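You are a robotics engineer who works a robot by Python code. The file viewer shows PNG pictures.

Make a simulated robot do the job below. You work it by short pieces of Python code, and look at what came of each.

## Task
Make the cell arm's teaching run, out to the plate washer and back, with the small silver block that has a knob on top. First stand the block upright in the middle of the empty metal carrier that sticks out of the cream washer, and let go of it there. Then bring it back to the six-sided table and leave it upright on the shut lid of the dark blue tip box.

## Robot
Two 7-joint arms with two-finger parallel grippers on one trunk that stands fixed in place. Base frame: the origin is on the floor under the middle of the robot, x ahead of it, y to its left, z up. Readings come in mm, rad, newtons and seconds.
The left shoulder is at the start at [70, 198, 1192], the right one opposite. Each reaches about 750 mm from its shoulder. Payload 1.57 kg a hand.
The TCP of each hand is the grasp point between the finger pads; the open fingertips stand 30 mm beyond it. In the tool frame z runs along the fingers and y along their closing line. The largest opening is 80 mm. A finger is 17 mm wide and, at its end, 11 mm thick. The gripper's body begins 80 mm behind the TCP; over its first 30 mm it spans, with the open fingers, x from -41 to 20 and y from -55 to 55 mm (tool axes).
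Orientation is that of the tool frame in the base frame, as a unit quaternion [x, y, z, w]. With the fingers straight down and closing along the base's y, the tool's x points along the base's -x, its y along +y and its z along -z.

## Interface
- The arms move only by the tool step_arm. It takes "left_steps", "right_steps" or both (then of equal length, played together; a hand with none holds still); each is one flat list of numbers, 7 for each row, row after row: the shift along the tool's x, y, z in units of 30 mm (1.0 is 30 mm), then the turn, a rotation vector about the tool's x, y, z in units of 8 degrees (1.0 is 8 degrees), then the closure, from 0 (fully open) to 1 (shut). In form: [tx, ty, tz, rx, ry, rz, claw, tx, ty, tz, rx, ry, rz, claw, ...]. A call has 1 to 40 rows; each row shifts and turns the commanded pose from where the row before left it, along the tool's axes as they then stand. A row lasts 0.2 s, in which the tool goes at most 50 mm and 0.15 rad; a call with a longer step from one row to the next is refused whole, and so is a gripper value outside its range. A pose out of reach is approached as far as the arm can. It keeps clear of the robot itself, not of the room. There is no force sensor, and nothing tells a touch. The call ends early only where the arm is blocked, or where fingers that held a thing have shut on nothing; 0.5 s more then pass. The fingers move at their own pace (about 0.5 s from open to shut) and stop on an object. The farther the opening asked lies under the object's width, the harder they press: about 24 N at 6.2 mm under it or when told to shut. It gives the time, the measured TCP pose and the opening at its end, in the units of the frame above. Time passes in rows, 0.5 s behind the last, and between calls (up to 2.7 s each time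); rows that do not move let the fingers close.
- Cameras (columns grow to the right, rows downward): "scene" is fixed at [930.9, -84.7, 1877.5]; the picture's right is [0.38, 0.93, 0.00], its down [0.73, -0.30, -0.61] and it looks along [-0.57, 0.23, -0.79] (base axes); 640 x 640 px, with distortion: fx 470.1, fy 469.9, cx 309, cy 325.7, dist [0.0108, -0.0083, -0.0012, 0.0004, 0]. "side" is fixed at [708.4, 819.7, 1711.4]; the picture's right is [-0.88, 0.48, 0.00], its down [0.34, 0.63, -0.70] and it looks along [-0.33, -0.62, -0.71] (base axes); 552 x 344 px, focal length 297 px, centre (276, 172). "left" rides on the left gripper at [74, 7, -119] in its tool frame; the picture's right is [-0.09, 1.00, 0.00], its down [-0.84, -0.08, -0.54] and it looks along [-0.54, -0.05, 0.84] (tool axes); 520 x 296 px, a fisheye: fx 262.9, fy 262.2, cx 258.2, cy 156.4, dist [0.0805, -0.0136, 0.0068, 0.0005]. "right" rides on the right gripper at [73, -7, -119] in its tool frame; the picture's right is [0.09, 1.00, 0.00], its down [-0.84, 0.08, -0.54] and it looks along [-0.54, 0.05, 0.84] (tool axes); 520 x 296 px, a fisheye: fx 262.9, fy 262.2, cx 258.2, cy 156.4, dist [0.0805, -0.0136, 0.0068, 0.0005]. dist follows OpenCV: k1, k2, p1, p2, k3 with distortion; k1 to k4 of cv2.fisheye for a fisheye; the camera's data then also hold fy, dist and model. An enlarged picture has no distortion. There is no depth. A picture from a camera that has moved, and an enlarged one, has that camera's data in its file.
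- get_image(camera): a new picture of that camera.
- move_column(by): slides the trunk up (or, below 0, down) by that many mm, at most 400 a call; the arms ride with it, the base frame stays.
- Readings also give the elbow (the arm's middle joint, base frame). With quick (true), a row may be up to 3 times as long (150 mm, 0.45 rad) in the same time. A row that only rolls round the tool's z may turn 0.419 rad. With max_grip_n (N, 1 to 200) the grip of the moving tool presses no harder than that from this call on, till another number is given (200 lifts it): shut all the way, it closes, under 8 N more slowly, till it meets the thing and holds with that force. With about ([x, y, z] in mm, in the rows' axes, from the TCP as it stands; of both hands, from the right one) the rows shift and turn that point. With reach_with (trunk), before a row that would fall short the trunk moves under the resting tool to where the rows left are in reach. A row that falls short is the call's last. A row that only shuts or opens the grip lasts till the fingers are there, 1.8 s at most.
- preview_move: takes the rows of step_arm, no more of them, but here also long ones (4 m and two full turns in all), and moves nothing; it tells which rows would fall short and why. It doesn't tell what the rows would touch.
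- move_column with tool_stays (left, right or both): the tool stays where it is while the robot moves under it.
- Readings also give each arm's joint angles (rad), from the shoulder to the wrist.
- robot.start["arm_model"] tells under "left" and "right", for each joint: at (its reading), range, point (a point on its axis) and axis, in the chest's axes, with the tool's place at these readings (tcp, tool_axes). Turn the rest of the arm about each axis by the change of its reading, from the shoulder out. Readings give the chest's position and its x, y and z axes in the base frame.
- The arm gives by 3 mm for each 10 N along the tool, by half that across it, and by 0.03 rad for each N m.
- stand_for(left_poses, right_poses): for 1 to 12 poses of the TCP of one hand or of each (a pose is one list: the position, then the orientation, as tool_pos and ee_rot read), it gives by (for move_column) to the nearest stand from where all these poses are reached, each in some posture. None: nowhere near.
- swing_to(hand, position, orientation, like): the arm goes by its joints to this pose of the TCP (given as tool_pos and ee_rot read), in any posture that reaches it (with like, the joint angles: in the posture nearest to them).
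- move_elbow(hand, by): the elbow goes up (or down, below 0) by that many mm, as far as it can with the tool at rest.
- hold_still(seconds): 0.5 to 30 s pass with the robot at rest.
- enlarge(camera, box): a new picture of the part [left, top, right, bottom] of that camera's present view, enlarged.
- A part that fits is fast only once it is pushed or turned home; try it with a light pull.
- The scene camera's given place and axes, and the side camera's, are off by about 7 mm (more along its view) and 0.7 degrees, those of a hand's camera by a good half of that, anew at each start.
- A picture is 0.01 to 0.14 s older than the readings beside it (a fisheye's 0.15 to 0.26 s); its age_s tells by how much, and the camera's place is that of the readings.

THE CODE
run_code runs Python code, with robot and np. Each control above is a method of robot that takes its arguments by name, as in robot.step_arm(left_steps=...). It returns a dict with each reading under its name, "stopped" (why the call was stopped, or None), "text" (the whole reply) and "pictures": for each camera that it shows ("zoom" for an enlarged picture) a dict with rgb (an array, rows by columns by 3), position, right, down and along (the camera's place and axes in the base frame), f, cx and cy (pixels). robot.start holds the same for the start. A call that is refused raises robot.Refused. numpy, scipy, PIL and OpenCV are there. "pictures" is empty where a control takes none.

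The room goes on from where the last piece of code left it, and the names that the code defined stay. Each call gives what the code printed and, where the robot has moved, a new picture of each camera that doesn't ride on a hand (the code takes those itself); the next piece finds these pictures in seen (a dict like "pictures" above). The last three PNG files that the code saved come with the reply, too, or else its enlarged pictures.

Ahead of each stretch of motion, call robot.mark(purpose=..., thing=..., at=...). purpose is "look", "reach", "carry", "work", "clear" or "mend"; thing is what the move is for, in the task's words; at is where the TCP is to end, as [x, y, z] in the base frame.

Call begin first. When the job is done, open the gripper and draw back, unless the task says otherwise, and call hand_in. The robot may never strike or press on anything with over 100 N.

Request:
begin()

```text
The code runs in /workdir/runs/start0.
time: 0.0
left_tool_pos: [313.4, 440.1, 1273.1]
left_ee_rot: [0.0, 1.0, 0.0, -0.001]
left_grip_width: 79.9
left_joint angles: [0.291, 2.203, 0.202, 1.587, 2.257, -2.012, 0.147]
left_elbow: [52.9, 396.0, 1346.5]
right_tool_pos: [388.6, 42.0, 1241.9]
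right_ee_rot: [0.0, 1.0, -0.001, -0.001]
right_grip_width: 80.1
right_joint angles: [2.065, 0.138, -1.216, 1.438, 2.049, -2.011, 1.499]
right_elbow: [287.4, -207.2, 1320.4]
trunk travel left (down, up): [-766.0, 174.0]
chest position: [2.9, 2.5, 1192.5]
chest axes: [[1.0, 0.0004, -0.002], [-0.0004, 1.0, -0.0014], [0.002, 0.0014, 1.0]]
at 0 s; pictures: scene, side
```

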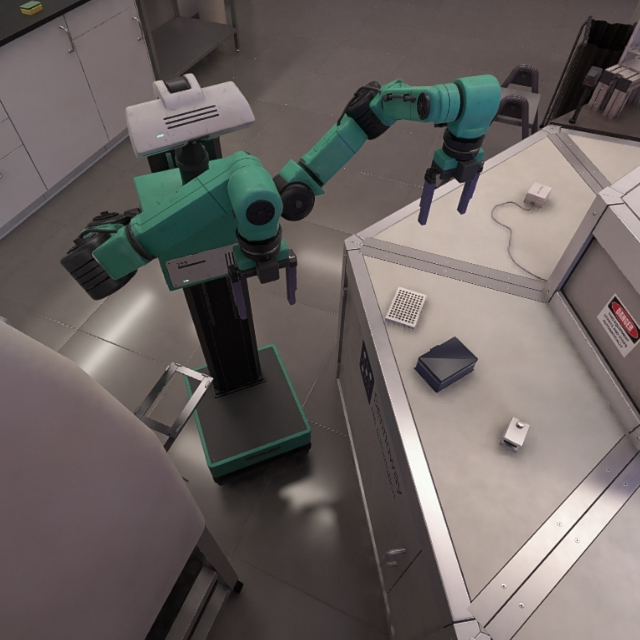

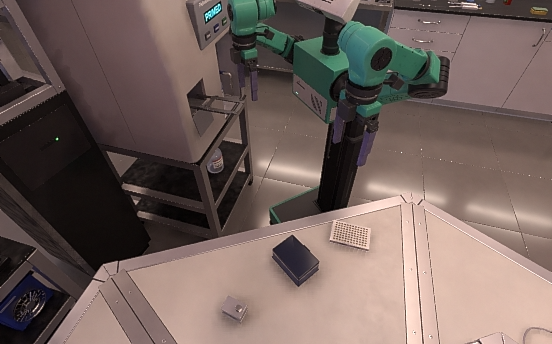

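```python
import cv2
from PIL import Image
print(robot.start.keys())
for k,v in robot.start['pictures'].items():
    print(k,{a:b for a,b in v.items() if a!='rgb'})
print(robot.start['arm_model'])
Z={}
def zoom(cam,box,name):
    r=robot.enlarge(camera=cam,box=box)
    p=r['pictures']['zoom']; Z[name]=p
    Image.fromarray(p['rgb']).save(name+'.png')
    print(name,p['rgb'].shape,{a:b for a,b in p.items() if a!='rgb'})
    return p
zoom('scene',[476,393,556,473],'s_block')
zoom('side',[205,280,265,340],'d_block')
zoom('scene',[115,345,235,465],'s_car')
```

```text
dict_keys(['stopped', 'text', 'time', 'left_tool_pos', 'left_ee_rot', 'left_grip_width', 'left_joint angles', 'left_elbow', 'right_tool_pos', 'right_ee_rot', 'right_grip_width', 'right_joint angles', 'right_elbow', 'trunk travel left (down, up)', 'chest position', 'chest axes', 'pictures', 'arm_model'])
scene {'position': array([ 930.9,  -84.7, 1877.5]), 'right': array([0.3752, 0.927 , 0.    ]), 'down': array([ 0.7318, -0.2962, -0.6137]), 'along': array([-0.5689,  0.2302, -0.7895]), 'f': 470.1, 'cx': 309.0, 'cy': 325.7, 'fy': 469.9, 'dist': array([ 0.0108, -0.0083, -0.0012,  0.0004,  0.    ]), 'model': 'radial', 'age_s': 0.111}
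right {'position': array([ 316.2,   35.7, 1362.9]), 'right': array([-0.0931,  0.9957, -0.0014]), 'down': array([0.8367, 0.079 , 0.5419]), 'along': array([ 0.5397,  0.0493, -0.8404]), 'f': 262.9, 'cx': 258.2, 'cy': 156.4, 'fy': 262.2, 'dist': array([ 0.0805, -0.0136,  0.0068,  0.0005]), 'model': 'fisheye', 'age_s': 0.192}
left {'position': array([ 240. ,  447.3, 1391.4]), 'right': array([ 0.0915,  0.9958, -0.0013]), 'down': array([ 0.8367, -0.0762,  0.5424]), 'along': array([ 0.54  , -0.0507, -0.8401]), 'f': 262.9, 'cx': 258.2, 'cy': 156.4, 'fy': 262.2, 'dist': array([ 0.0805, -0.0136,  0.0068,  0.0005]), 'model': 'fisheye', 'age_s': 0.23}
side {'position': array([ 708.4,  819.7, 1711.4]), 'right': array([-0.8788,  0.4771,  0.    ]), 'down': array([ 0.3404,  0.6271, -0.7006]), 'along': array([-0.3343, -0.6157, -0.7135]), 'f': 297.1, 'cx': 276.0, 'cy': 172.0, 'age_s': 0.107}
{'left': {'at': [0.29217, 2.20313, 0.20193, 1.58703, 2.25654, -2.01202, 0.14608], 'range': [[-1.15192, 2.96706], [-0.40143, 2.56563], [-2.56563, 2.56563], [0.03491, 2.51327], [-2.86234, 2.86234], [-2.00713, 2.00713], [-3.00197, 3.00197]], 'point': [[67.7, 131.8, 0.6], [67.7, 196.6, 0.7], [54.8, 257.0, 43.2], [49.6, 394.7, 154.5], [126.8, 405.0, 209.6], [308.4, 436.1, 293.0], [308.5, 436.2, 238.0]], 'axis': [[0.0, -1.0, -0.0014], [0.9571, -0.0004, 0.2899], [0.1713, -0.8059, -0.5668], [0.421, 0.58, -0.6974], [-0.8934, 0.1322, -0.4293], [-0.1452, -0.9894, -0.0024], [-0.0029, -0.002, 1.0]], 'slides': [False, False, False, False, False, False, False], 'tcp': [309.0, 436.6, 83.0], 'tool_axes': [[-1.0, -0.0004, -0.0029], [-0.0004, 1.0, 0.002], [0.0029, 0.002, -1.0]]}, 'right': {'at': [2.06472, 0.13701, -1.21597, 1.4385, 2.04884, -2.00992, 1.49941], 'range': [[-1.15192, 2.96706], [-0.40143, 2.56563], [-2.56563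, 2.56563], [0.03491, 2.51327], [-2.86234, 2.86234], [-2.00713, 2.00713], [-3.00197, 3.00197]], 'point': [[67.7, -135.2, 0.2], [67.7, -200.1, 0.2], [133.0, -210.4, 35.5], [283.9, -208.6, 128.1], [313.8, -133.4, 178.6], [383.3, 37.4, 261.6], [383.4, 37.5, 206.6]], 'axis': [[0.0, -1.0, -0.0014], [0.4757, 0.0013, -0.8796], [0.8713, -0.1373, 0.4711], [-0.4879, -0.3453, 0.8017], [0.0629, 0.9022, 0.4268], [0.9975, -0.0708, 0.0027], [0.0029, 0.0017, -1.0]], 'slides': [False, False, False, False, False, False, False], 'tcp': [383.9, 37.8, 51.6], 'tool_axes': [[-1.0, -0.0005, -0.0029], [-0.0006, 1.0, 0.0017], [0.0029, 0.0017, -1.0]]}}
s_block (640, 640, 3) {'position': array([ 930.9,  -84.7, 1877.5]), 'right': array([0.3752, 0.927 , 0.    ]), 'down': array([ 0.7318, -0.2962, -0.6137]), 'along': array([-0.5689,  0.2302, -0.7895]), 'f': 3762.9, 'cx': -1332.8, 'cy': -538.7, 'age_s': 0.111}
d_block (344, 552, 3) {'position': array([ 708.4,  819.7, 1711.4]), 'right': array([-0.8788,  0.4771,  0.    ]), 'down': array([ 0.3404,  0.6271, -0.7006]), 'along': array([-0.3343, -0.6157, -0.7135]), 'f': 1703.2, 'cx': 511.1, 'cy': -619.2, 'age_s': 0.107}
s_car (640, 640, 3) {'position': array([ 930.9,  -84.7, 1877.5]), 'right': array([0.3752, 0.927 , 0.    ]), 'down': array([ 0.7318, -0.2962, -0.6137]), 'along': array([-0.5689,  0.2302, -0.7895]), 'f': 2506.0, 'cx': 1033.9, 'cy': -103.2, 'age_s': 0.111}
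at 0 s; pictures: s_block.png, d_block.png, s_car.png
```

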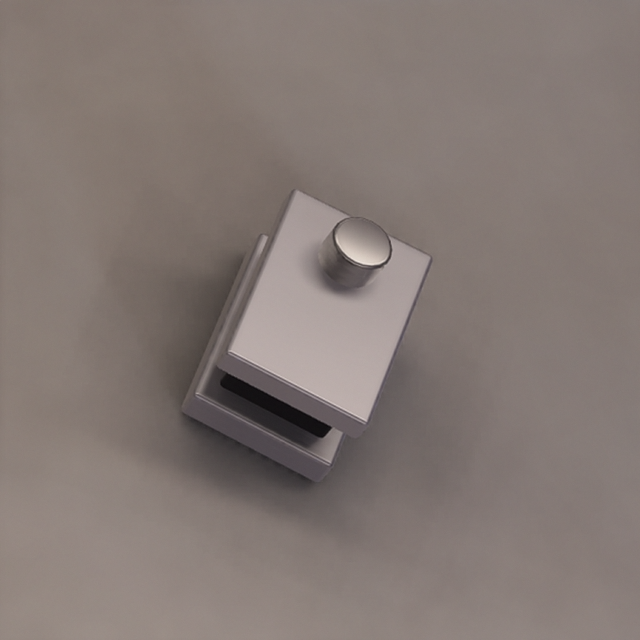

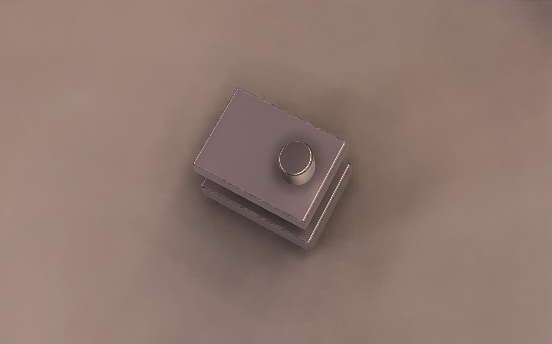

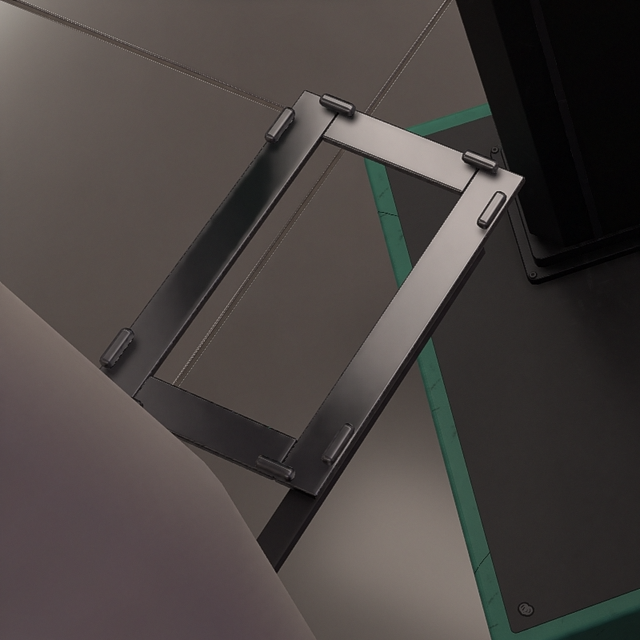

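```python
zoom('side',[175,80,255,130],'d_car')
zoom('side',[255,230,335,290],'d_box')
zoom('scene',[405,325,485,405],'s_box')
```

```text
d_car (344, 552, 3) {'position': array([ 708.4,  819.7, 1711.4]), 'right': array([-0.8788,  0.4771,  0.    ]), 'down': array([ 0.3404,  0.6271, -0.7006]), 'along': array([-0.3343, -0.6157, -0.7135]), 'f': 2043.8, 'cx': 695.7, 'cy': 633.0, 'age_s': 0.107}
d_box (344, 552, 3) {'position': array([ 708.4,  819.7, 1711.4]), 'right': array([-0.8788,  0.4771,  0.    ]), 'down': array([ 0.3404,  0.6271, -0.7006]), 'along': array([-0.3343, -0.6157, -0.7135]), 'f': 1703.2, 'cx': 167.1, 'cy': -332.5, 'age_s': 0.107}
s_box (640, 640, 3) {'position': array([ 930.9,  -84.7, 1877.5]), 'right': array([0.3752, 0.927 , 0.    ]), 'down': array([ 0.7318, -0.2962, -0.6137]), 'along': array([-0.5689,  0.2302, -0.7895]), 'f': 3762.9, 'cx': -767.2, 'cy': 5.3, 'age_s': 0.111}
at 0 s; pictures: d_car.png, d_box.png, s_box.png
```

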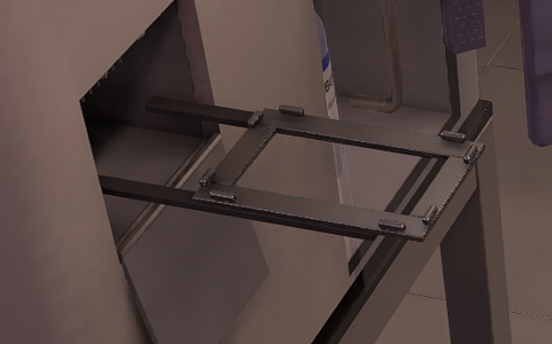

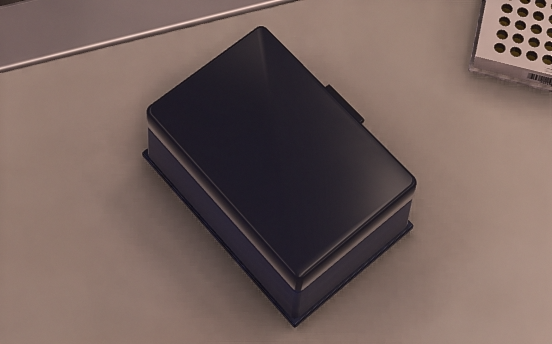

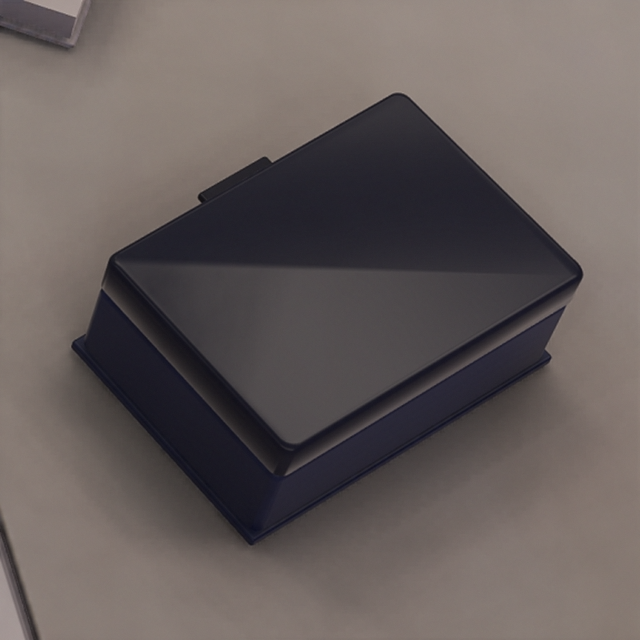

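```python
def img(cam,name):
    p=robot.get_image(camera=cam)['pictures'][cam]; Z[name]=p
    Image.fromarray(p['rgb']).resize((p['rgb'].shape[1]*2,p['rgb'].shape[0]*2),Image.LANCZOS).save(name+'.png')
    return p
img('left','l0');img('right','r0');zoom('side',[120,0,330,200],'d_wash')
```

```text
d_wash (344, 552, 3) {'position': array([ 708.4,  819.7, 1711.4]), 'right': array([-0.8788,  0.4771,  0.    ]), 'down': array([ 0.3404,  0.6271, -0.7006]), 'along': array([-0.3343, -0.6157, -0.7135]), 'f': 511.0, 'cx': 363.7, 'cy': 295.8, 'age_s': 0.107}
at 0 s; pictures: l0.png, r0.png, d_wash.png
```

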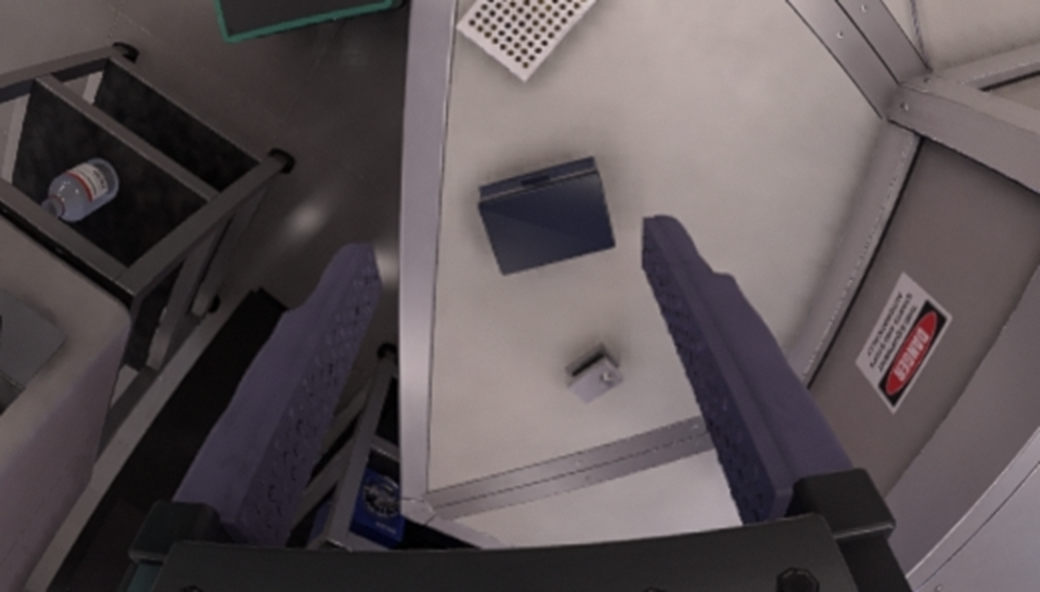

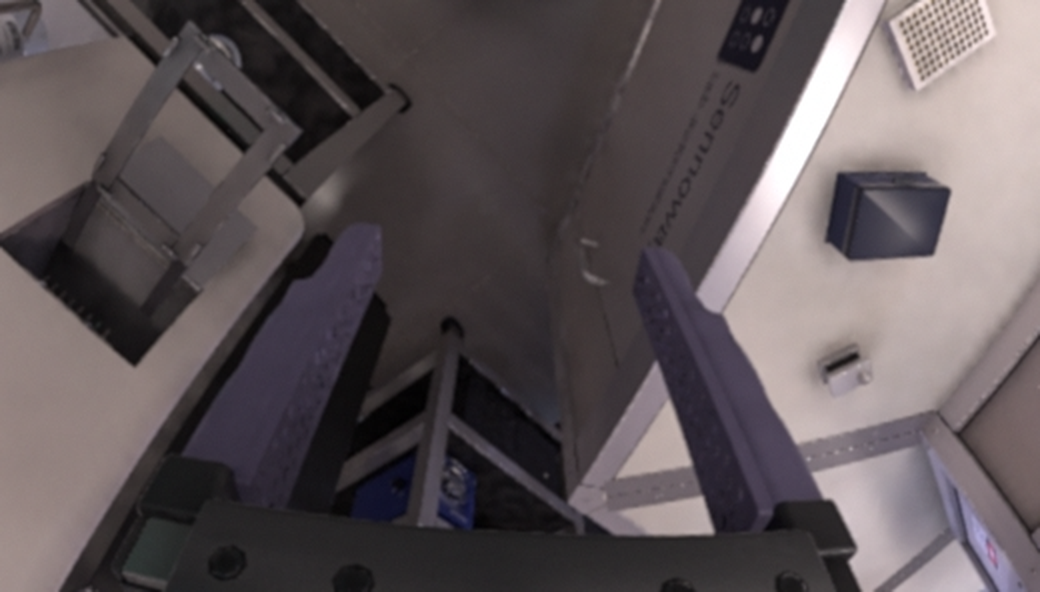

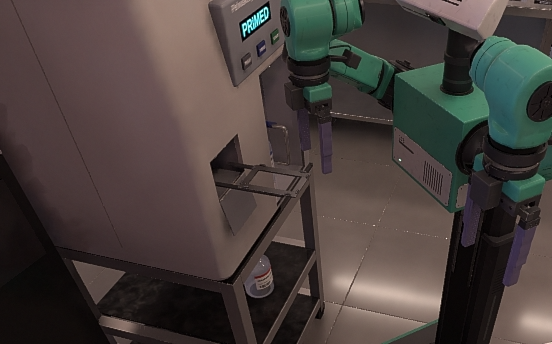

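```python
zoom('left',[265,165,330,205],'l_block')
zoom('right',[0,0,210,170],'r_car')
zoom('right',[395,165,455,205],'r_block')
def ray(p,uv):
    if isinstance(p,str): p=Z[p]
    u,v=uv
    K=np.array([[p['f'],0,p['cx']],[0,p.get('fy',p['f']),p['cy']],[0,0,1.]])
    if p.get('model')=='fisheye':
        x,y=cv2.fisheye.undistortPoints(np.array([[[u,v]]],float),K,np.array(p['dist'],float))[0,0]
    elif p.get('model')=='radial':
        x,y=cv2.undistortPoints(np.array([[[u,v]]],float),K,np.array(p['dist'],float))[0,0]
    else: x,y=(u-p['cx'])/p['f'],(v-p['cy'])/p.get('fy',p['f'])
    d=p['right']*x+p['down']*y+p['along']
    return np.array(p['position'],float),d/np.linalg.norm(d)
def tri(*obs):
    A=np.zeros((3,3));b=np.zeros(3);rs=[ray(*o) for o in obs]
    for o,d in rs:
        M=np.eye(3)-np.outer(d,d);A+=M;b+=M@o
    X=np.linalg.solve(A,b)
    return X.round(1),[round(float(np.linalg.norm(np.cross(X-o,d))),1) for o,d in rs]
def onz(p,uv,z):
    o,d=ray(p,uv);return (o+d*(z-o[2])/d[2]).round(1)
print('knob',tri(('s_block',(362,241)),('d_block',(296,157))))
for a,b in [((296,189),(346,141)),((433,257),(304,222)),((367,423),(193,165)),((227,350),(238,88))]:
    print('blk',tri(('s_block',a),('d_block',b)))
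for a,b in [((400,90),(418,181)),((585,273),(299,281)),((289,450),(145,112)),((108,260),(261,24))]:
    print('box',tri(('s_box',a),('d_box',b)))
for a,b in [((251,544),(142,153)),((552,359),(295,327))]:
    print('boxfoot',tri(('s_box',a),('d_box',b)))
for a,b in [((305,91),(485,144)),((524,177),(423,237)),((314,492),(193,196)),((323,137),(447,156)),((462,192),(409,215)),((297,439),(233,185)),((151,376),(277,127))]:
    print('car',tri(('s_car',a),('d_car',b)))
```

```text
l_block (520, 520, 3) {'position': array([ 240. ,  447.3, 1391.4]), 'right': array([ 0.0915,  0.9958, -0.0013]), 'down': array([ 0.8367, -0.0762,  0.5424]), 'along': array([ 0.54  , -0.0507, -0.8401]), 'f': 1939.8, 'cx': -38.2, 'cy': 43.2, 'age_s': 0.23}
r_car (520, 520, 3) {'position': array([ 316.2,   35.7, 1362.9]), 'right': array([-0.0931,  0.9957, -0.0014]), 'down': array([0.8367, 0.079 , 0.5419]), 'along': array([ 0.5397,  0.0493, -0.8404]), 'f': 387.9, 'cx': 591.6, 'cy': 426.0, 'age_s': 0.192}
r_block (520, 520, 3) {'position': array([ 316.2,   35.7, 1362.9]), 'right': array([-0.0931,  0.9957, -0.0014]), 'down': array([0.8367, 0.079 , 0.5419]), 'along': array([ 0.5397,  0.0493, -0.8404]), 'f': 1584.4, 'cx': -886.6, 'cy': 57.8, 'age_s': 0.192}
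knob (array([664.4, 524.3, 924.1]), [8.2, 8.2])
blk (array([641. , 524.5, 912.8]), [8.3, 8.3])
blk (array([672.1, 547.2, 912. ]), [8.7, 8.7])
blk (array([705.8, 500. , 910.4]), [8.0, 8.0])
blk (array([674.4, 477.6, 911. ]), [7.7, 7.7])
box (array([409.1, 519.8, 928.6]), [6.0, 6.0])
box (array([487.7, 534.7, 926.4]), [6.5, 6.5])
box (array([508.2, 419. , 924.2]), [5.3, 5.3])
box (array([429.8, 403.2, 925.8]), [5.6, 5.6])
boxfoot (array([510. , 415.8, 876.4]), [6.7, 6.7])
boxfoot (array([488.9, 536.8, 879.4]), [7.2, 7.2])
car (array([ 324.6, -145.6, 1063.7]), [1.8, 1.8])
car (array([ 393.4,  -76.9, 1063.1]), [2.3, 2.3])
car (array([ 490.3, -177.9, 1061.9]), [1.8, 1.8])
car (array([ 349.2, -143.5, 1064.5]), [1.4, 1.4])
car (array([ 391.6, -100.3, 1063.3]), [2.0, 2.0])
car (array([ 466.8, -179.4, 1060.4]), [2.3, 2.3])
car (array([ 423.9, -222.7, 1062.1]), [2.1, 2.1])
at 0 s; pictures: l_block.png, r_car.png, r_block.png
```

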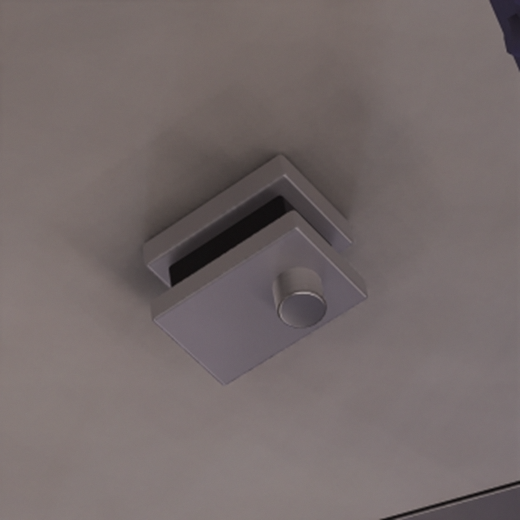

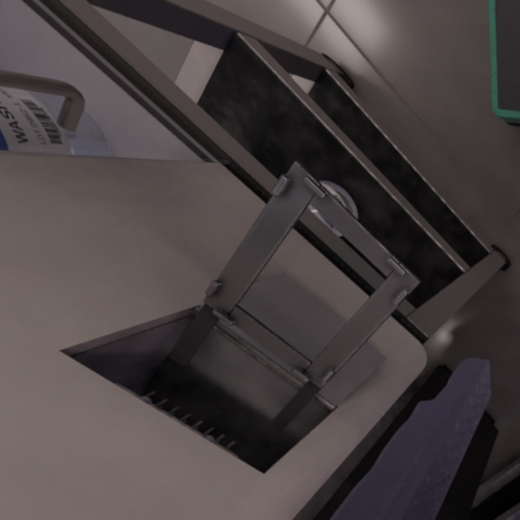

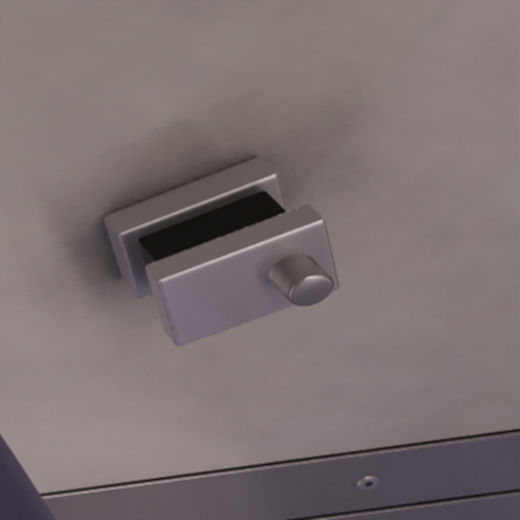

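```python
zoom('left',[225,65,320,150],'l_box')
zoom('right',[400,70,490,145],'r_box')
zoom('right',[30,0,170,150],'r_car2')
```

```text
l_box (520, 520, 3) {'position': array([ 240. ,  447.3, 1391.4]), 'right': array([ 0.0915,  0.9958, -0.0013]), 'down': array([ 0.8367, -0.0762,  0.5424]), 'along': array([ 0.54  , -0.0507, -0.8401]), 'f': 1378.7, 'cx': 180.4, 'cy': 528.1, 'age_s': 0.23}
r_box (520, 520, 3) {'position': array([ 316.2,   35.7, 1362.9]), 'right': array([-0.0931,  0.9957, -0.0014]), 'down': array([0.8367, 0.079 , 0.5419]), 'along': array([ 0.5397,  0.0493, -0.8404]), 'f': 911.3, 'cx': -532.1, 'cy': 477.7, 'age_s': 0.192}
r_car2 (520, 520, 3) {'position': array([ 316.2,   35.7, 1362.9]), 'right': array([-0.0931,  0.9957, -0.0014]), 'down': array([0.8367, 0.079 , 0.5419]), 'along': array([ 0.5397,  0.0493, -0.8404]), 'f': 583.7, 'cx': 721.4, 'cy': 515.0, 'age_s': 0.192}
at 0 s; pictures: l_box.png, r_box.png, r_car2.png
```

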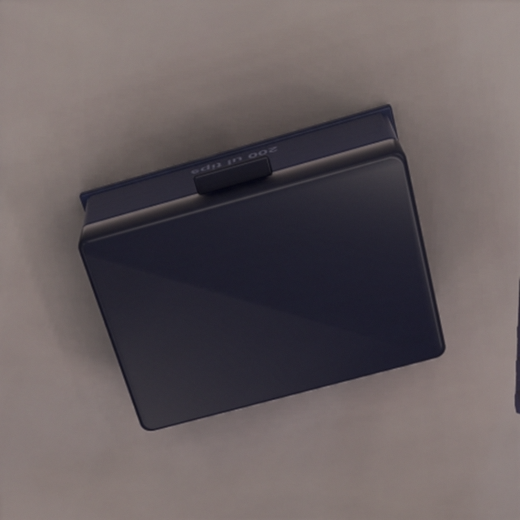

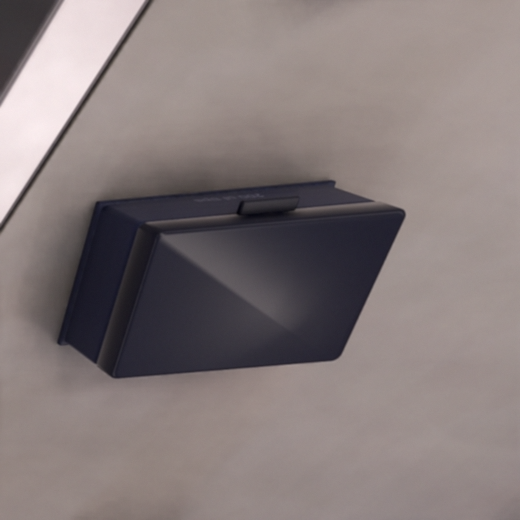

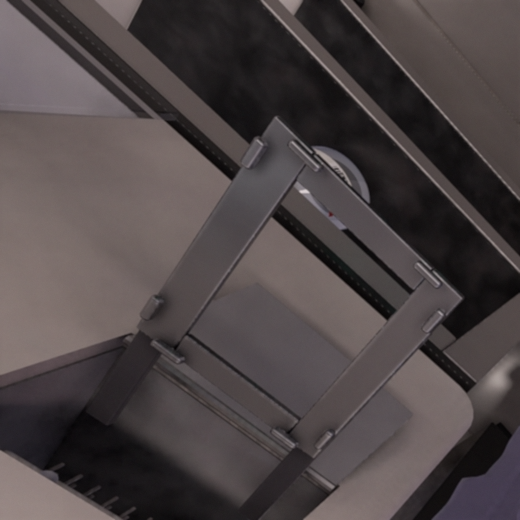

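```python
zoom('scene',[400,140,500,240],'s_lh')
zoom('scene',[215,235,315,335],'s_rh')
zoom('side',[305,90,415,175],'d_lh')
```

```text
s_lh (640, 640, 3) {'position': array([ 930.9,  -84.7, 1877.5]), 'right': array([0.3752, 0.927 , 0.    ]), 'down': array([ 0.7318, -0.2962, -0.6137]), 'along': array([-0.5689,  0.2302, -0.7895]), 'f': 3017.3, 'cx': -582.3, 'cy': 1187.8, 'age_s': 0.111}
s_rh (640, 640, 3) {'position': array([ 930.9,  -84.7, 1877.5]), 'right': array([0.3752, 0.927 , 0.    ]), 'down': array([ 0.7318, -0.2962, -0.6137]), 'along': array([-0.5689,  0.2302, -0.7895]), 'f': 3009.7, 'cx': 601.5, 'cy': 580.1, 'age_s': 0.111}
d_lh (344, 552, 3) {'position': array([ 708.4,  819.7, 1711.4]), 'right': array([-0.8788,  0.4771,  0.    ]), 'down': array([ 0.3404,  0.6271, -0.7006]), 'along': array([-0.3343, -0.6157, -0.7135]), 'f': 1202.3, 'cx': -64.0, 'cy': 331.9, 'age_s': 0.107}
at 0 s; pictures: s_lh.png, s_rh.png, d_lh.png
```

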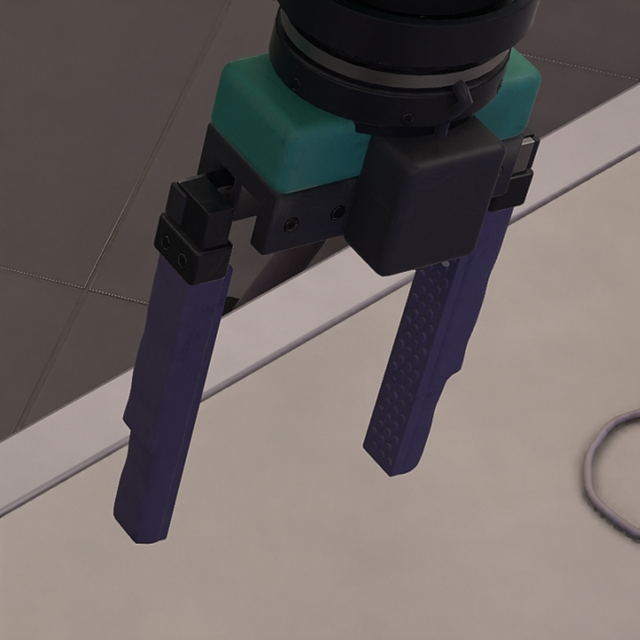

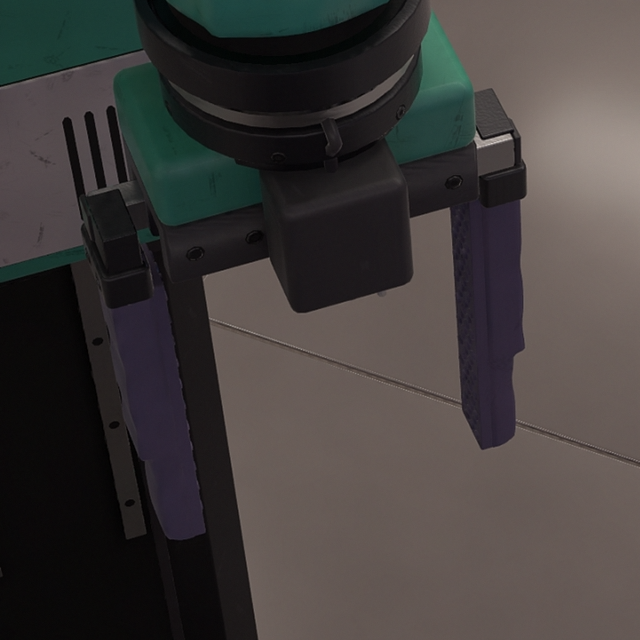

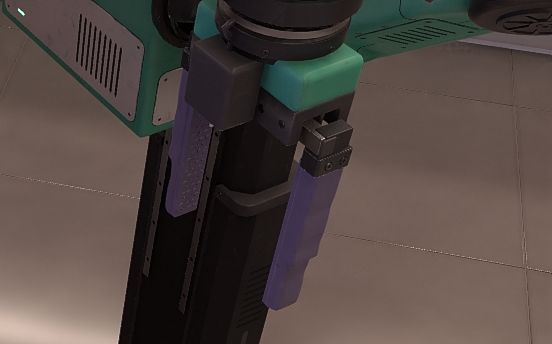

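```python
zoom('side',[205,40,295,110],'d_rh')
zoom('side',[150,0,290,140],'d_wash2')
zoom('scene',[0,290,300,590],'s_wash')
```

```text
d_rh (344, 552, 3) {'position': array([ 708.4,  819.7, 1711.4]), 'right': array([-0.8788,  0.4771,  0.    ]), 'down': array([ 0.3404,  0.6271, -0.7006]), 'along': array([-0.3343, -0.6157, -0.7135]), 'f': 1459.9, 'cx': 403.8, 'cy': 648.7, 'age_s': 0.107}
d_wash2 (344, 552, 3) {'position': array([ 708.4,  819.7, 1711.4]), 'right': array([-0.8788,  0.4771,  0.    ]), 'down': array([ 0.3404,  0.6271, -0.7006]), 'along': array([-0.3343, -0.6157, -0.7135]), 'f': 729.9, 'cx': 413.6, 'cy': 422.6, 'age_s': 0.107}
s_wash (640, 640, 3) {'position': array([ 930.9,  -84.7, 1877.5]), 'right': array([0.3752, 0.927 , 0.    ]), 'down': array([ 0.7318, -0.2962, -0.6137]), 'along': array([-0.5689,  0.2302, -0.7895]), 'f': 1002.6, 'cx': 658.7, 'cy': 76.0, 'age_s': 0.111}
at 0 s; pictures: d_rh.png, d_wash2.png, s_wash.png
```

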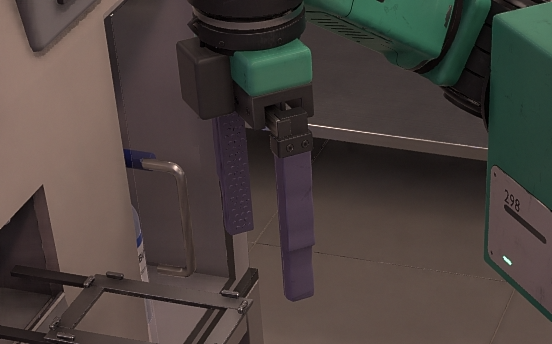

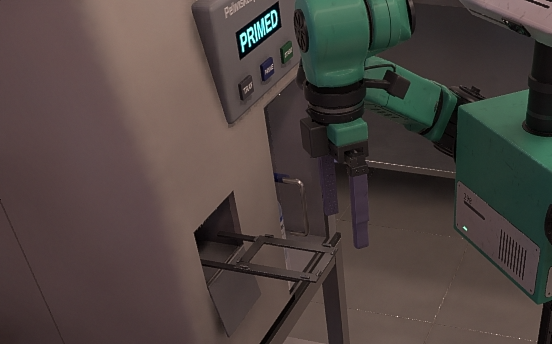

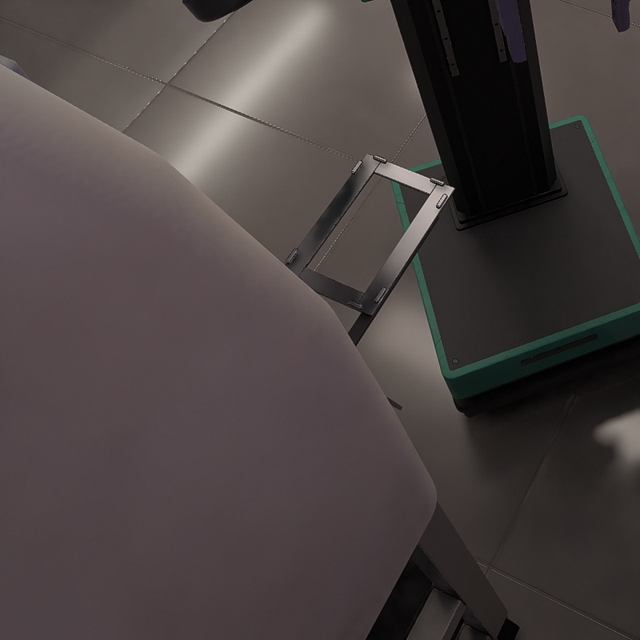

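```python
from scipy.optimize import least_squares
from scipy.spatial.transform import Rotation as R, Slerp
def proj(p,X,corr=None):
    if isinstance(p,str): p=Z[p]
    M=np.array([p['right'],p['down'],p['along']]);x=(np.atleast_2d(X)-p['position'])@M.T
    if corr is not None: x=R.from_rotvec(corr[3:]).apply(x-corr[:3])
    return np.c_[p['cx']+p['f']*x[:,0]/x[:,2],p['cy']+p['f']*x[:,1]/x[:,2]]
def rect(c,a,b,z,L,W):
    t=np.radians(c[2]);u=np.array([np.cos(t),np.sin(t)]);v=np.array([-u[1],u[0]])
    return np.r_[np.array(c[:2])+a*L/2*u+b*W/2*v,z]
P0=dict(bx=673,by=512,bt=-54.5,bz=911,bL=58,bW=39,kz=924,ku=-15,kv=0,tz=877,bz1=903,bz2=885,
        xx=459,xy=469,xt=-80,xz=926,xL=118,xW=80,fL=122,fW=84,
        cx=408,cy=-162,ct=-46,cz=1063,cL=140,cW=97,hL=109,hW=60)
S=robot.start
def tip(h,sx,sy): return np.array(S[h+'_tool_pos'])+R.from_quat(S[h+'_ee_rot']).apply([-8.0*sx,40*sy,30])
def pt(P,k):
    t=k[0]
    B=(P['bx'],P['by'],P['bt']);X=(P['xx'],P['xy'],P['xt']);C=(P['cx'],P['cy'],P['ct'])
    if t=='b':return rect(B,k[1],k[2],P[k[3]],P['bL'],P['bW'])
    if t=='k':return rect(B,P['ku'],P['kv'],P['kz'],2,2)
    if t=='x':return rect(X,k[1],k[2],P['xz'],P['xL'],P['xW'])
    if t=='f':return rect(X,k[1],k[2],P['tz']+1,P['fL'],P['fW'])
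    if t=='c':return rect(C,k[1],k[2],P['cz'],P['cL'],P['cW'])
    if t=='h':return rect(C,k[1],k[2],P['cz'],P['hL'],P['hW'])
    if t=='t':return tip(*k[1:])
OBS=[]
def add(n,d):
    for k,uv in d.items(): OBS.append((n,k,uv))
add('s_block',{('k',):(362,241),('b',-1,-1,'bz'):(296,189),('b',-1,1,'bz'):(433,257),('b',1,1,'bz'):(367,423),('b',1,-1,'bz'):(226,350),('b',1,-1,'tz'):(181,410),('b',1,1,'tz'):(320,483),('b',1,-1,'bz1'):(215,367),('b',1,1,'bz1'):(356,439),('b',1,-1,'bz2'):(193,393),('b',1,1,'bz2'):(332,465)})
add('d_block',{('k',):(296,157),('b',-1,-1,'bz'):(346,141),('b',-1,1,'bz'):(304,222),('b',1,1,'bz'):(193,165),('b',1,-1,'bz'):(238,88),('b',-1,1,'tz'):(309,250)})
add('l_block',{('k',):(302,309),('b',-1,-1,'bz'):(297,226),('b',-1,1,'bz'):(369,296),('b',1,1,'bz'):(224,386),('b',1,-1,'bz'):(152,319),('b',-1,-1,'tz'):(280,153),('b',1,-1,'tz'):(142,245),('b',-1,-1,'bz2'):(285,174),('b',-1,-1,'bz1'):(293,208)})
add('r_block',{('k',):(311,290),('b',-1,-1,'bz'):(324,219),('b',-1,1,'bz'):(340,288),('b',1,1,'bz'):(178,346),('b',1,-1,'bz'):(159,281),('b',-1,-1,'tz'):(260,156),('b',1,-1,'tz'):(103,216),('b',-1,-1,'bz2'):(276,174),('b',1,-1,'bz2'):(119,234),('b',1,-1,'bz1'):(145,265)})
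add('s_box',{('x',-1,-1):(400,90),('x',-1,1):(585,273),('x',1,1):(289,450),('x',1,-1):(108,260),('f',1,1):(251,544),('f',-1,1):(552,359),('f',1,-1):(71,345)})
add('d_box',{('x',-1,-1):(418,181),('x',-1,1):(299,281),('x',1,1):(145,112),('x',1,-1):(261,24),('f',1,1):(142,153),('f',-1,1):(295,327),('f',-1,-1):(414,226)})
add('l_box',{('x',-1,-1):(405,152),('x',-1,1):(446,355),('x',1,1):(143,433),('x',1,-1):(78,241),('f',-1,-1):(391,104),('f',1,-1):(79,193)})
add('r_box',{('x',-1,-1):(408,210),('x',-1,1):(339,360),('x',1,1):(111,379),('x',1,-1):(159,231),('f',-1,-1):(335,180),('f',1,-1):(97,202),('f',1,1):(57,344)})
add('s_car',{('c',-1,-1):(305,91),('c',-1,1):(524,177),('c',1,1):(314,492),('h',-1,-1):(323,137),('h',-1,1):(462,192),('h',1,1):(297,439),('h',1,-1):(151,376)})
add('d_car',{('c',-1,-1):(485,144),('c',-1,1):(423,237),('c',1,1):(193,196),('c',1,-1):(266,109),('h',-1,-1):(447,156),('h',-1,1):(409,215),('h',1,1):(233,185),('h',1,-1):(277,127)})
add('r_car2',{('c',-1,-1):(276,117),('c',-1,1):(463,298),('c',1,1):(315,458),('c',1,-1):(137,326),('h',-1,-1):(297,179),('h',-1,1):(413,291),('h',1,1):(300,421),('h',1,-1):(187,334)})
add('s_lh',{('t','left',1,1):(390,477),('t','left',-1,1):(363,446),('t','left',1,-1):(167,540)})
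add('s_rh',{('t','right',1,1):(482,449),('t','right',1,-1):(205,537)})
add('d_lh',{('t','left',1,-1):(173,217),('t','left',-1,-1):(197,208),('t','left',1,1):(263,303)})
add('d_rh',{('t','right',1,-1):(230,235),('t','right',-1,-1):(253,230)})
keys=list(P0)
def unpack(x): return dict(zip(keys,x)),dict(zip('sdlr',x[len(keys):].reshape(4,6)))
def res(x):
    P,C=unpack(x);r=[]
    for n,k,uv in OBS:
        r+=list((proj(n,pt(P,k),C[n[0]])[0]-uv)/(4 if k[0]=='t' else 2 if k[0] in 'xf' else 1.2))
    for c in 'sdlr':
        s=1 if c in 'sd' else .55
        r+=list(C[c][:3]/(np.array([5,5,8])*s))+list(C[c][3:]/(np.radians(.5)*s))
    return np.array(r)
def fit():
    global P,C,sol
    sol=least_squares(res,np.r_[[P0[k] for k in keys],np.zeros(24)],x_scale='jac',loss='soft_l1')
    P,C=unpack(sol.x);sd=np.sqrt(np.diag(np.linalg.inv(sol.jac.T@sol.jac)))
    print({k:(round(P[k],1),round(s,1)) for k,s in zip(keys,sd)}.__repr__().replace('np.float64',''))
    for c in C: print(c,C[c][:3].round(1),np.degrees(C[c][3:]).round(2))
    print('rms',np.sqrt(np.mean(sol.fun**2)))
    for n,k,uv in OBS:
        e=proj(n,pt(P,k),C[n[0]])[0]-uv
        if np.abs(e).max()>2.5: print(n,k,e.round(1))
fit()
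```

```text
{'bx': ((668.1), (1.4)), 'by': ((504.0), (1.5)), 'bt': ((-54.1), (0.2)), 'bz': ((899.8), (2.1)), 'bL': ((58.6), (0.3)), 'bW': ((39.1), (0.2)), 'kz': ((912.0), (2.1)), 'ku': ((-15.0), (0.3)), 'kv': ((-0.3), (0.3)), 'tz': ((860.9), (2.2)), 'bz1': ((890.5), (2.1)), 'bz2': ((872.1), (2.2)), 'xx': ((451.3), (1.2)), 'xy': ((459.2), (1.2)), 'xt': ((-79.2), (0.2)), 'xz': ((911.0), (2.1)), 'xL': ((119.2), (0.6)), 'xW': ((81.4), (0.6)), 'fL': ((123.9), (0.7)), 'fW': ((84.4), (0.6)), 'cx': ((407.0), (1.6)), 'cy': ((-170.1), (1.8)), 'ct': ((-45.0), (0.2)), 'cz': ((1055.1), (1.9)), 'cL': ((139.3), (0.7)), 'cW': ((97.4), (0.6)), 'hL': ((109.0), (0.6)), 'hW': ((61.9), (0.5))}
s [-0.   1.5 13.8] [0.15 0.73 0.41]
d [-0.8 -2.6  3.4] [ 0.27  0.17 -0.12]
l [-0.2 -1.   6.9] [ 0.09  0.04 -0.3 ]
r [ 0.2 -4.3  1.5] [-0.1  -0.22  0.03]
rms 0.6072190575347063
s_box ('x', 1, 1) [-0.7  3.6]
d_box ('x', 1, 1) [ 0.3 -2.9]
s_car ('c', 1, 1) [1.6 2.5]
d_car ('h', -1, -1) [2.5 0.1]
s_rh ('t', 'right', 1, 1) [-3.2  4.7]
s_rh ('t', 'right', 1, -1) [ 3.1 -2.8]
d_lh ('t', 'left', 1, 1) [-1.8 -2.7]
at 0 s; pictures: none, as the robot has not moved
```

```python
def corrected(p,c):
    if isinstance(p,str): p=Z[p]
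    q=dict(p);M=np.array([p['right'],p['down'],p['along']])
    q['position']=p['position']+c[:3]@M
    M2=R.from_rotvec(c[3:]).as_matrix()@M
    q['right'],q['down'],q['along']=M2
    return q
def cc(n): return corrected(n,C[n[0]])
Z['s_0']=S['pictures']['scene'];Z['d_0']=S['pictures']['side']
a=tri((cc('r_car'),(61,351)),(cc('d_wash2'),(233,191)));b=tri((cc('r_car'),(266,473)),(cc('d_wash2'),(194,233)))
print(a,b)
cen=np.array([P['cx'],P['cy'],P['cz']]);un=np.array([.7071,-.7071,0]);vn=np.array([.7071,.7071,0])
print((a[0]-cen)@un,(b[0]-cen)@un,(a[0]-cen)@vn,(b[0]-cen)@vn)
D=((a[0]+b[0])/2-cen)@un
def onface(n,uv,off=0):
    o,d=ray(cc(n),uv);X=o+d*((D-off-(o-cen)@un)/(d@un));return X.round(),round((X-cen)@vn)
for uv in [(230,125),(194,8),(298,62),(265,110),(280,230)]: print(uv,onface('d_wash2',uv))
for uv in [(163,160),(330,305),(437,497),(0,65)]: print(uv,onface('s_wash',uv))
# chest corners
print('chest',tri((cc('s_0'),(171,289)),(cc('d_0'),(293,93))))
def Rtool(head,tilt):
    h=np.radians(head);t=np.radians(tilt)
    z=np.array([np.cos(h)*np.sin(t),np.sin(h)*np.sin(t),-np.cos(t)]);y=np.array([-np.sin(h),np.cos(h),0])
    return R.from_matrix(np.c_[np.cross(y,z),y,z])
for tilt in (30,40,45,50,55,60,70):
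    g=list(np.r_[668,504,885,Rtool(36,tilt).as_quat()])
    print(tilt,robot.stand_for(left_poses=[g])['text'])
    for hd in (-79,-11):
        c_=list(np.r_[407,-170,1080,Rtool(hd,tilt).as_quat()])
        print('   ',hd,robot.stand_for(left_poses=[g,c_])['text'])
```

```text
(array([ 441.7, -299.8, 1118.9]), [0.3, 0.3]) (array([ 535.7, -203.1, 1119.4]), [0.1, 0.1])
116.25110358771622 114.34193358771624 -67.19104148072306 67.65292851927698
(230, 125) (array([ 422., -318., 1217.]), -94)
(194, 8) (array([ 448., -292., 1393.]), -58)
(298, 62) (array([ 228., -512., 1217.]), -368)
(265, 110) (array([ 336., -404., 1191.]), -216)
(280, 230) (array([ 344., -396.,  967.]), -205)
(163, 160) (array([ 490., -251., 1336.]), 1)
(330, 305) (array([ 547., -193., 1195.]), 82)
(437, 497) (array([ 532., -208.,  669.]), 61)
(0, 65) (array([ 414., -326., 1379.]), -105)
chest (array([ 121.6, -118.2, 1053.8]), [1.8, 1.8])
30 by: None
    -79 by: None
    -11 by: None
40 by: None
    -79 by: None
    -11 by: None
45 by: None
    -79 by: None
    -11 by: None
50 by: -100.0
    -79 by: None
    -11 by: None
55 by: -200.0
    -79 by: None
    -11 by: None
60 by: -200.0
    -79 by: None
    -11 by: None
70 by: -200.0
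    -79 by: -400.0
    -11 by: None
at 0 s; pictures: scene, side
```

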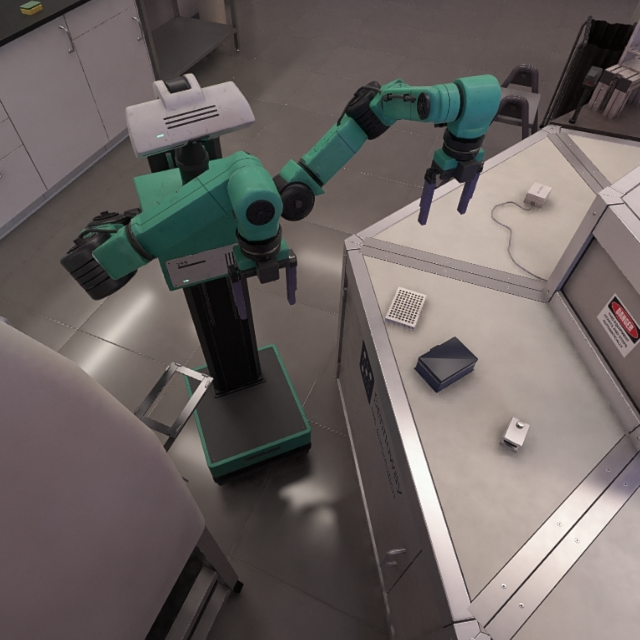

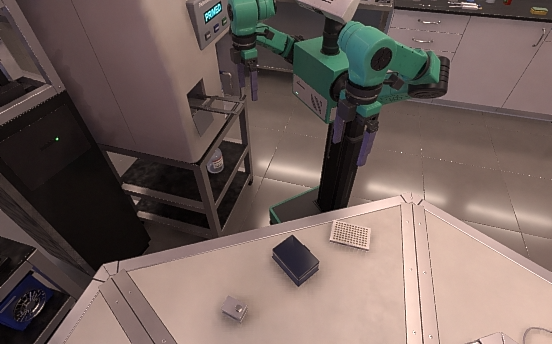

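```python
AM=S['arm_model']
def fk(h,q,chest=None):
    m=AM[h];Rm=np.eye(3);t=np.zeros(3);pts=[]
    for i in range(7):
        p=np.array(m['point'][i]);a=np.array(m['axis'][i]);a=a/np.linalg.norm(a)
        pts.append(Rm@p+t)
        Ri=cv2.Rodrigues(a*(q[i]-m['at'][i]))[0]
        t=t+Rm@(p-Ri@p);Rm=Rm@Ri
    c=np.array(S['chest position'],float) if chest is None else np.array([2.9,2.5,chest])
    CA=np.array(S['chest axes']).T
    return CA@(Rm@np.array(m['tcp'])+t)+c,CA@Rm@np.array(m['tool_axes']).T,np.array(pts)@CA.T+c
print(fk('left',AM['left']['at']))
def ik(h,pos,rot,chest,q0,w=0.5):
    lo,hi=np.array(AM[h]['range']).T;Rt=rot.as_matrix()
    def f(q):
        p,Rm,_=fk(h,q,chest)
        return np.r_[p-pos,200*cv2.Rodrigues(Rm@Rt.T)[0].ravel(),w*(q-q0)]
    s=least_squares(f,np.clip(q0,lo+.021,hi-.021),bounds=(lo+.02,hi-.02),max_nfev=60)
    return s.x,np.linalg.norm(s.fun[:6])
np.set_printoptions(precision=2,suppress=True,linewidth=170)
qL=np.array(AM['left']['at']);qR=np.array(AM['right']['at'])
for tilt in (50,55,60):
  for ch in (1192,1100,1050):
    for nm,pos,hd in [('blk',[668,504,888],36),('car',[407,-170,1082],-79),('car',[407,-170,1082],-11),('box',[451,459,938],11)]:
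        q,e=ik('left',np.array(pos),Rtool(hd,tilt),ch,qL)
        pts=fk('left',q,ch)[2]
        print(tilt,ch,nm,hd,round(e,1),q,'elb',pts[3].round(),'wr',pts[5].round())
for hd in (-79,-45,-11):
    print(hd,robot.stand_for(left_poses=[list(np.r_[407,-170,1080,Rtool(hd,55).as_quat()])])['text'])
```

```text
(array([ 311.89136,  439.3398 , 1274.27076]), array([[-1.00000564e+00, -7.96000000e-04,  8.99200000e-04],
       [-8.04060000e-04,  1.00000264e+00,  6.01160000e-04],
       [-8.99440000e-04,  6.00800000e-04, -1.00000860e+00]]), array([[  70.54848,  134.32792, 1192.78008],
       [  70.52276,  199.12806, 1192.78936],
       [  57.6836 ,  259.5824 , 1235.2306 ],
       [  52.65112,  397.43614, 1346.34822],
       [ 129.9572 ,  407.84416, 1401.2794 ],
       [ 311.71156,  439.13356, 1484.27266],
       [ 311.70152,  439.1566 , 1429.27232]]))
50 1192 blk 36 0.0 [ 0.99  0.56 -1.    0.52  0.38 -0.6   1.  ] elb [ 267.  311. 1082.] wr [ 538.  409. 1023.]
50 1192 car -79 48.2 [-1.13  2.55  1.17  2.25  1.28 -0.32  0.56] elb [ 275.  318. 1276.] wr [ 360.   40. 1213.]
50 1192 car -11 120.7 [-1.13  2.55  1.2   2.46  0.72 -0.98  1.88] elb [ 275.  318. 1277.] wr [ 277.   26. 1229.]
50 1192 box 11 0.0 [ 1.04  1.84 -1.72  2.02  0.06 -0.33  1.6 ] elb [  35.  447. 1209.] wr [ 293.  428. 1073.]
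50 1100 blk 36 0.0 [ 0.99  0.71 -0.81  0.9   0.39 -0.91  0.88] elb [ 251.  346. 1006.] wr [ 538.  409. 1023.]
50 1100 car -79 39.6 [-1.13  2.55  1.48  2.17  1.66 -0.55  0.35] elb [ 273.  317. 1192.] wr [ 360.   32. 1199.]
50 1100 car -11 113.7 [-1.09  2.55  1.45  2.42  0.97 -1.08  1.75] elb [ 269.  317. 1200.] wr [ 270.   20. 1203.]
50 1100 box 11 0.0 [ 0.94  2.01 -1.34  2.24  0.71 -0.46  1.1 ] elb [   9.  437. 1154.] wr [ 293.  428. 1073.]
50 1050 blk 36 0.0 [-1.12  2.45  0.35  1.12  1.29 -0.49  1.46] elb [ 260.  352. 1113.] wr [ 538.  409. 1023.]
50 1050 car -79 43.4 [-1.12  2.55  1.61  2.12  1.78 -0.65  0.3 ] elb [ 270.  316. 1148.] wr [ 358.   36. 1191.]
50 1050 car -11 113.8 [-0.92  2.55  1.49  2.38  1.16 -1.05  1.71] elb [ 249.  317. 1183.] wr [ 262.   20. 1196.]
50 1050 box 11 0.0 [ 0.85  2.09 -1.09  2.28  1.02 -0.52  0.93] elb [   1.  428. 1128.] wr [ 293.  428. 1073.]
55 1192 blk 36 0.0 [ 0.9   0.57 -0.89  0.57  0.14 -0.55  1.15] elb [ 256.  315. 1068.] wr [ 529.  403. 1008.]
55 1192 car -79 43.0 [-1.13  2.55  1.11  2.24  1.12 -0.23  0.69] elb [ 276.  319. 1275.] wr [ 361.   43. 1205.]
55 1192 car -11 121.7 [-1.13  2.55  1.16  2.47  0.61 -0.99  1.92] elb [ 275.  318. 1276.] wr [ 272.   28. 1222.]
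55 1192 box 11 0.0 [ 1.48  1.87 -2.14  1.98 -0.17 -0.32  1.69] elb [  19.  445. 1182.] wr [ 282.  426. 1058.]
55 1100 blk 36 0.0 [ 0.9   0.72 -0.75  0.96  0.25 -0.86  0.96] elb [241. 349. 992.] wr [ 529.  403. 1008.]
55 1100 car -79 31.0 [-1.13  2.55  1.44  2.18  1.58 -0.46  0.4 ] elb [ 273.  317. 1191.] wr [ 362.   32. 1190.]
55 1100 car -11 112.9 [-1.12  2.55  1.43  2.44  0.84 -1.1   1.78] elb [ 272.  317. 1194.] wr [ 264.   21. 1194.]
55 1100 box 11 0.0 [ 1.16  2.   -1.59  2.23  0.47 -0.43  1.21] elb [  -3.  438. 1131.] wr [ 282.  426. 1058.]
55 1050 blk 36 0.0 [-1.13  2.38  0.37  1.18  0.96 -0.49  1.72] elb [ 252.  364. 1107.] wr [ 529.  403. 1008.]
55 1050 car -79 33.8 [-1.13  2.55  1.59  2.13  1.73 -0.58  0.32] elb [ 272.  316. 1145.] wr [ 360.   35. 1183.]
55 1050 car -11 112.2 [-0.93  2.55  1.46  2.4   1.04 -1.06  1.75] elb [ 251.  317. 1180.] wr [ 257.   20. 1187.]
55 1050 box 11 0.0 [ 1.04  2.08 -1.31  2.3   0.79 -0.49  1.03] elb [ -10.  431. 1106.] wr [ 282.  426. 1058.]
60 1192 blk 36 0.0 [ 0.84  0.57 -0.85  0.57 -0.1  -0.49  1.35] elb [ 249.  316. 1058.] wr [521. 397. 993.]
60 1192 car -79 40.2 [-1.13  2.55  1.05  2.22  0.91 -0.13  0.86] elb [ 276.  320. 1273.] wr [ 364.   47. 1198.]
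60 1192 car -11 123.4 [-1.13  2.55  1.12  2.47  0.49 -1.    1.96] elb [ 276.  319. 1275.] wr [ 267.   30. 1215.]
60 1192 box 11 0.0 [ 0.75  1.83 -1.53  1.85 -0.92 -0.31  2.61] elb [  46.  448. 1220.] wr [ 272.  424. 1043.]
60 1100 blk 36 0.0 [ 0.83  0.71 -0.7   0.99  0.09 -0.79  1.06] elb [232. 349. 980.] wr [521. 397. 993.]
60 1100 car -79 23.4 [-1.13  2.55  1.38  2.19  1.48 -0.36  0.48] elb [ 274.  317. 1190.] wr [ 363.   33. 1179.]
60 1100 car -11 112.6 [-1.13  2.55  1.39  2.45  0.72 -1.12  1.81] elb [ 274.  317. 1190.] wr [ 259.   21. 1184.]
60 1100 box 11 0.0 [ 1.36  2.02 -1.81  2.21  0.21 -0.39  1.35] elb [ -13.  436. 1111.] wr [ 273.  424. 1043.]
60 1050 blk 36 0.0 [-1.13  2.37  0.32  1.2   0.69 -0.49  1.99] elb [ 249.  368. 1105.] wr [521. 397. 993.]
60 1050 car -79 24.8 [-1.13  2.55  1.55  2.14  1.67 -0.49  0.36] elb [ 272.  316. 1144.] wr [ 362.   34. 1174.]
60 1050 car -11 111.3 [-0.96  2.55  1.44  2.42  0.92 -1.08  1.78] elb [ 254.  317. 1176.] wr [ 252.   20. 1178.]
60 1050 box 11 0.0 [ 1.21  2.07 -1.52  2.29  0.54 -0.44  1.16] elb [ -19.  431. 1085.] wr [ 273.  424. 1043.]
-79 by: 100.0
-45 by: 0.0
-11 by: 0.0
at 0 s; pictures: scene, side
```

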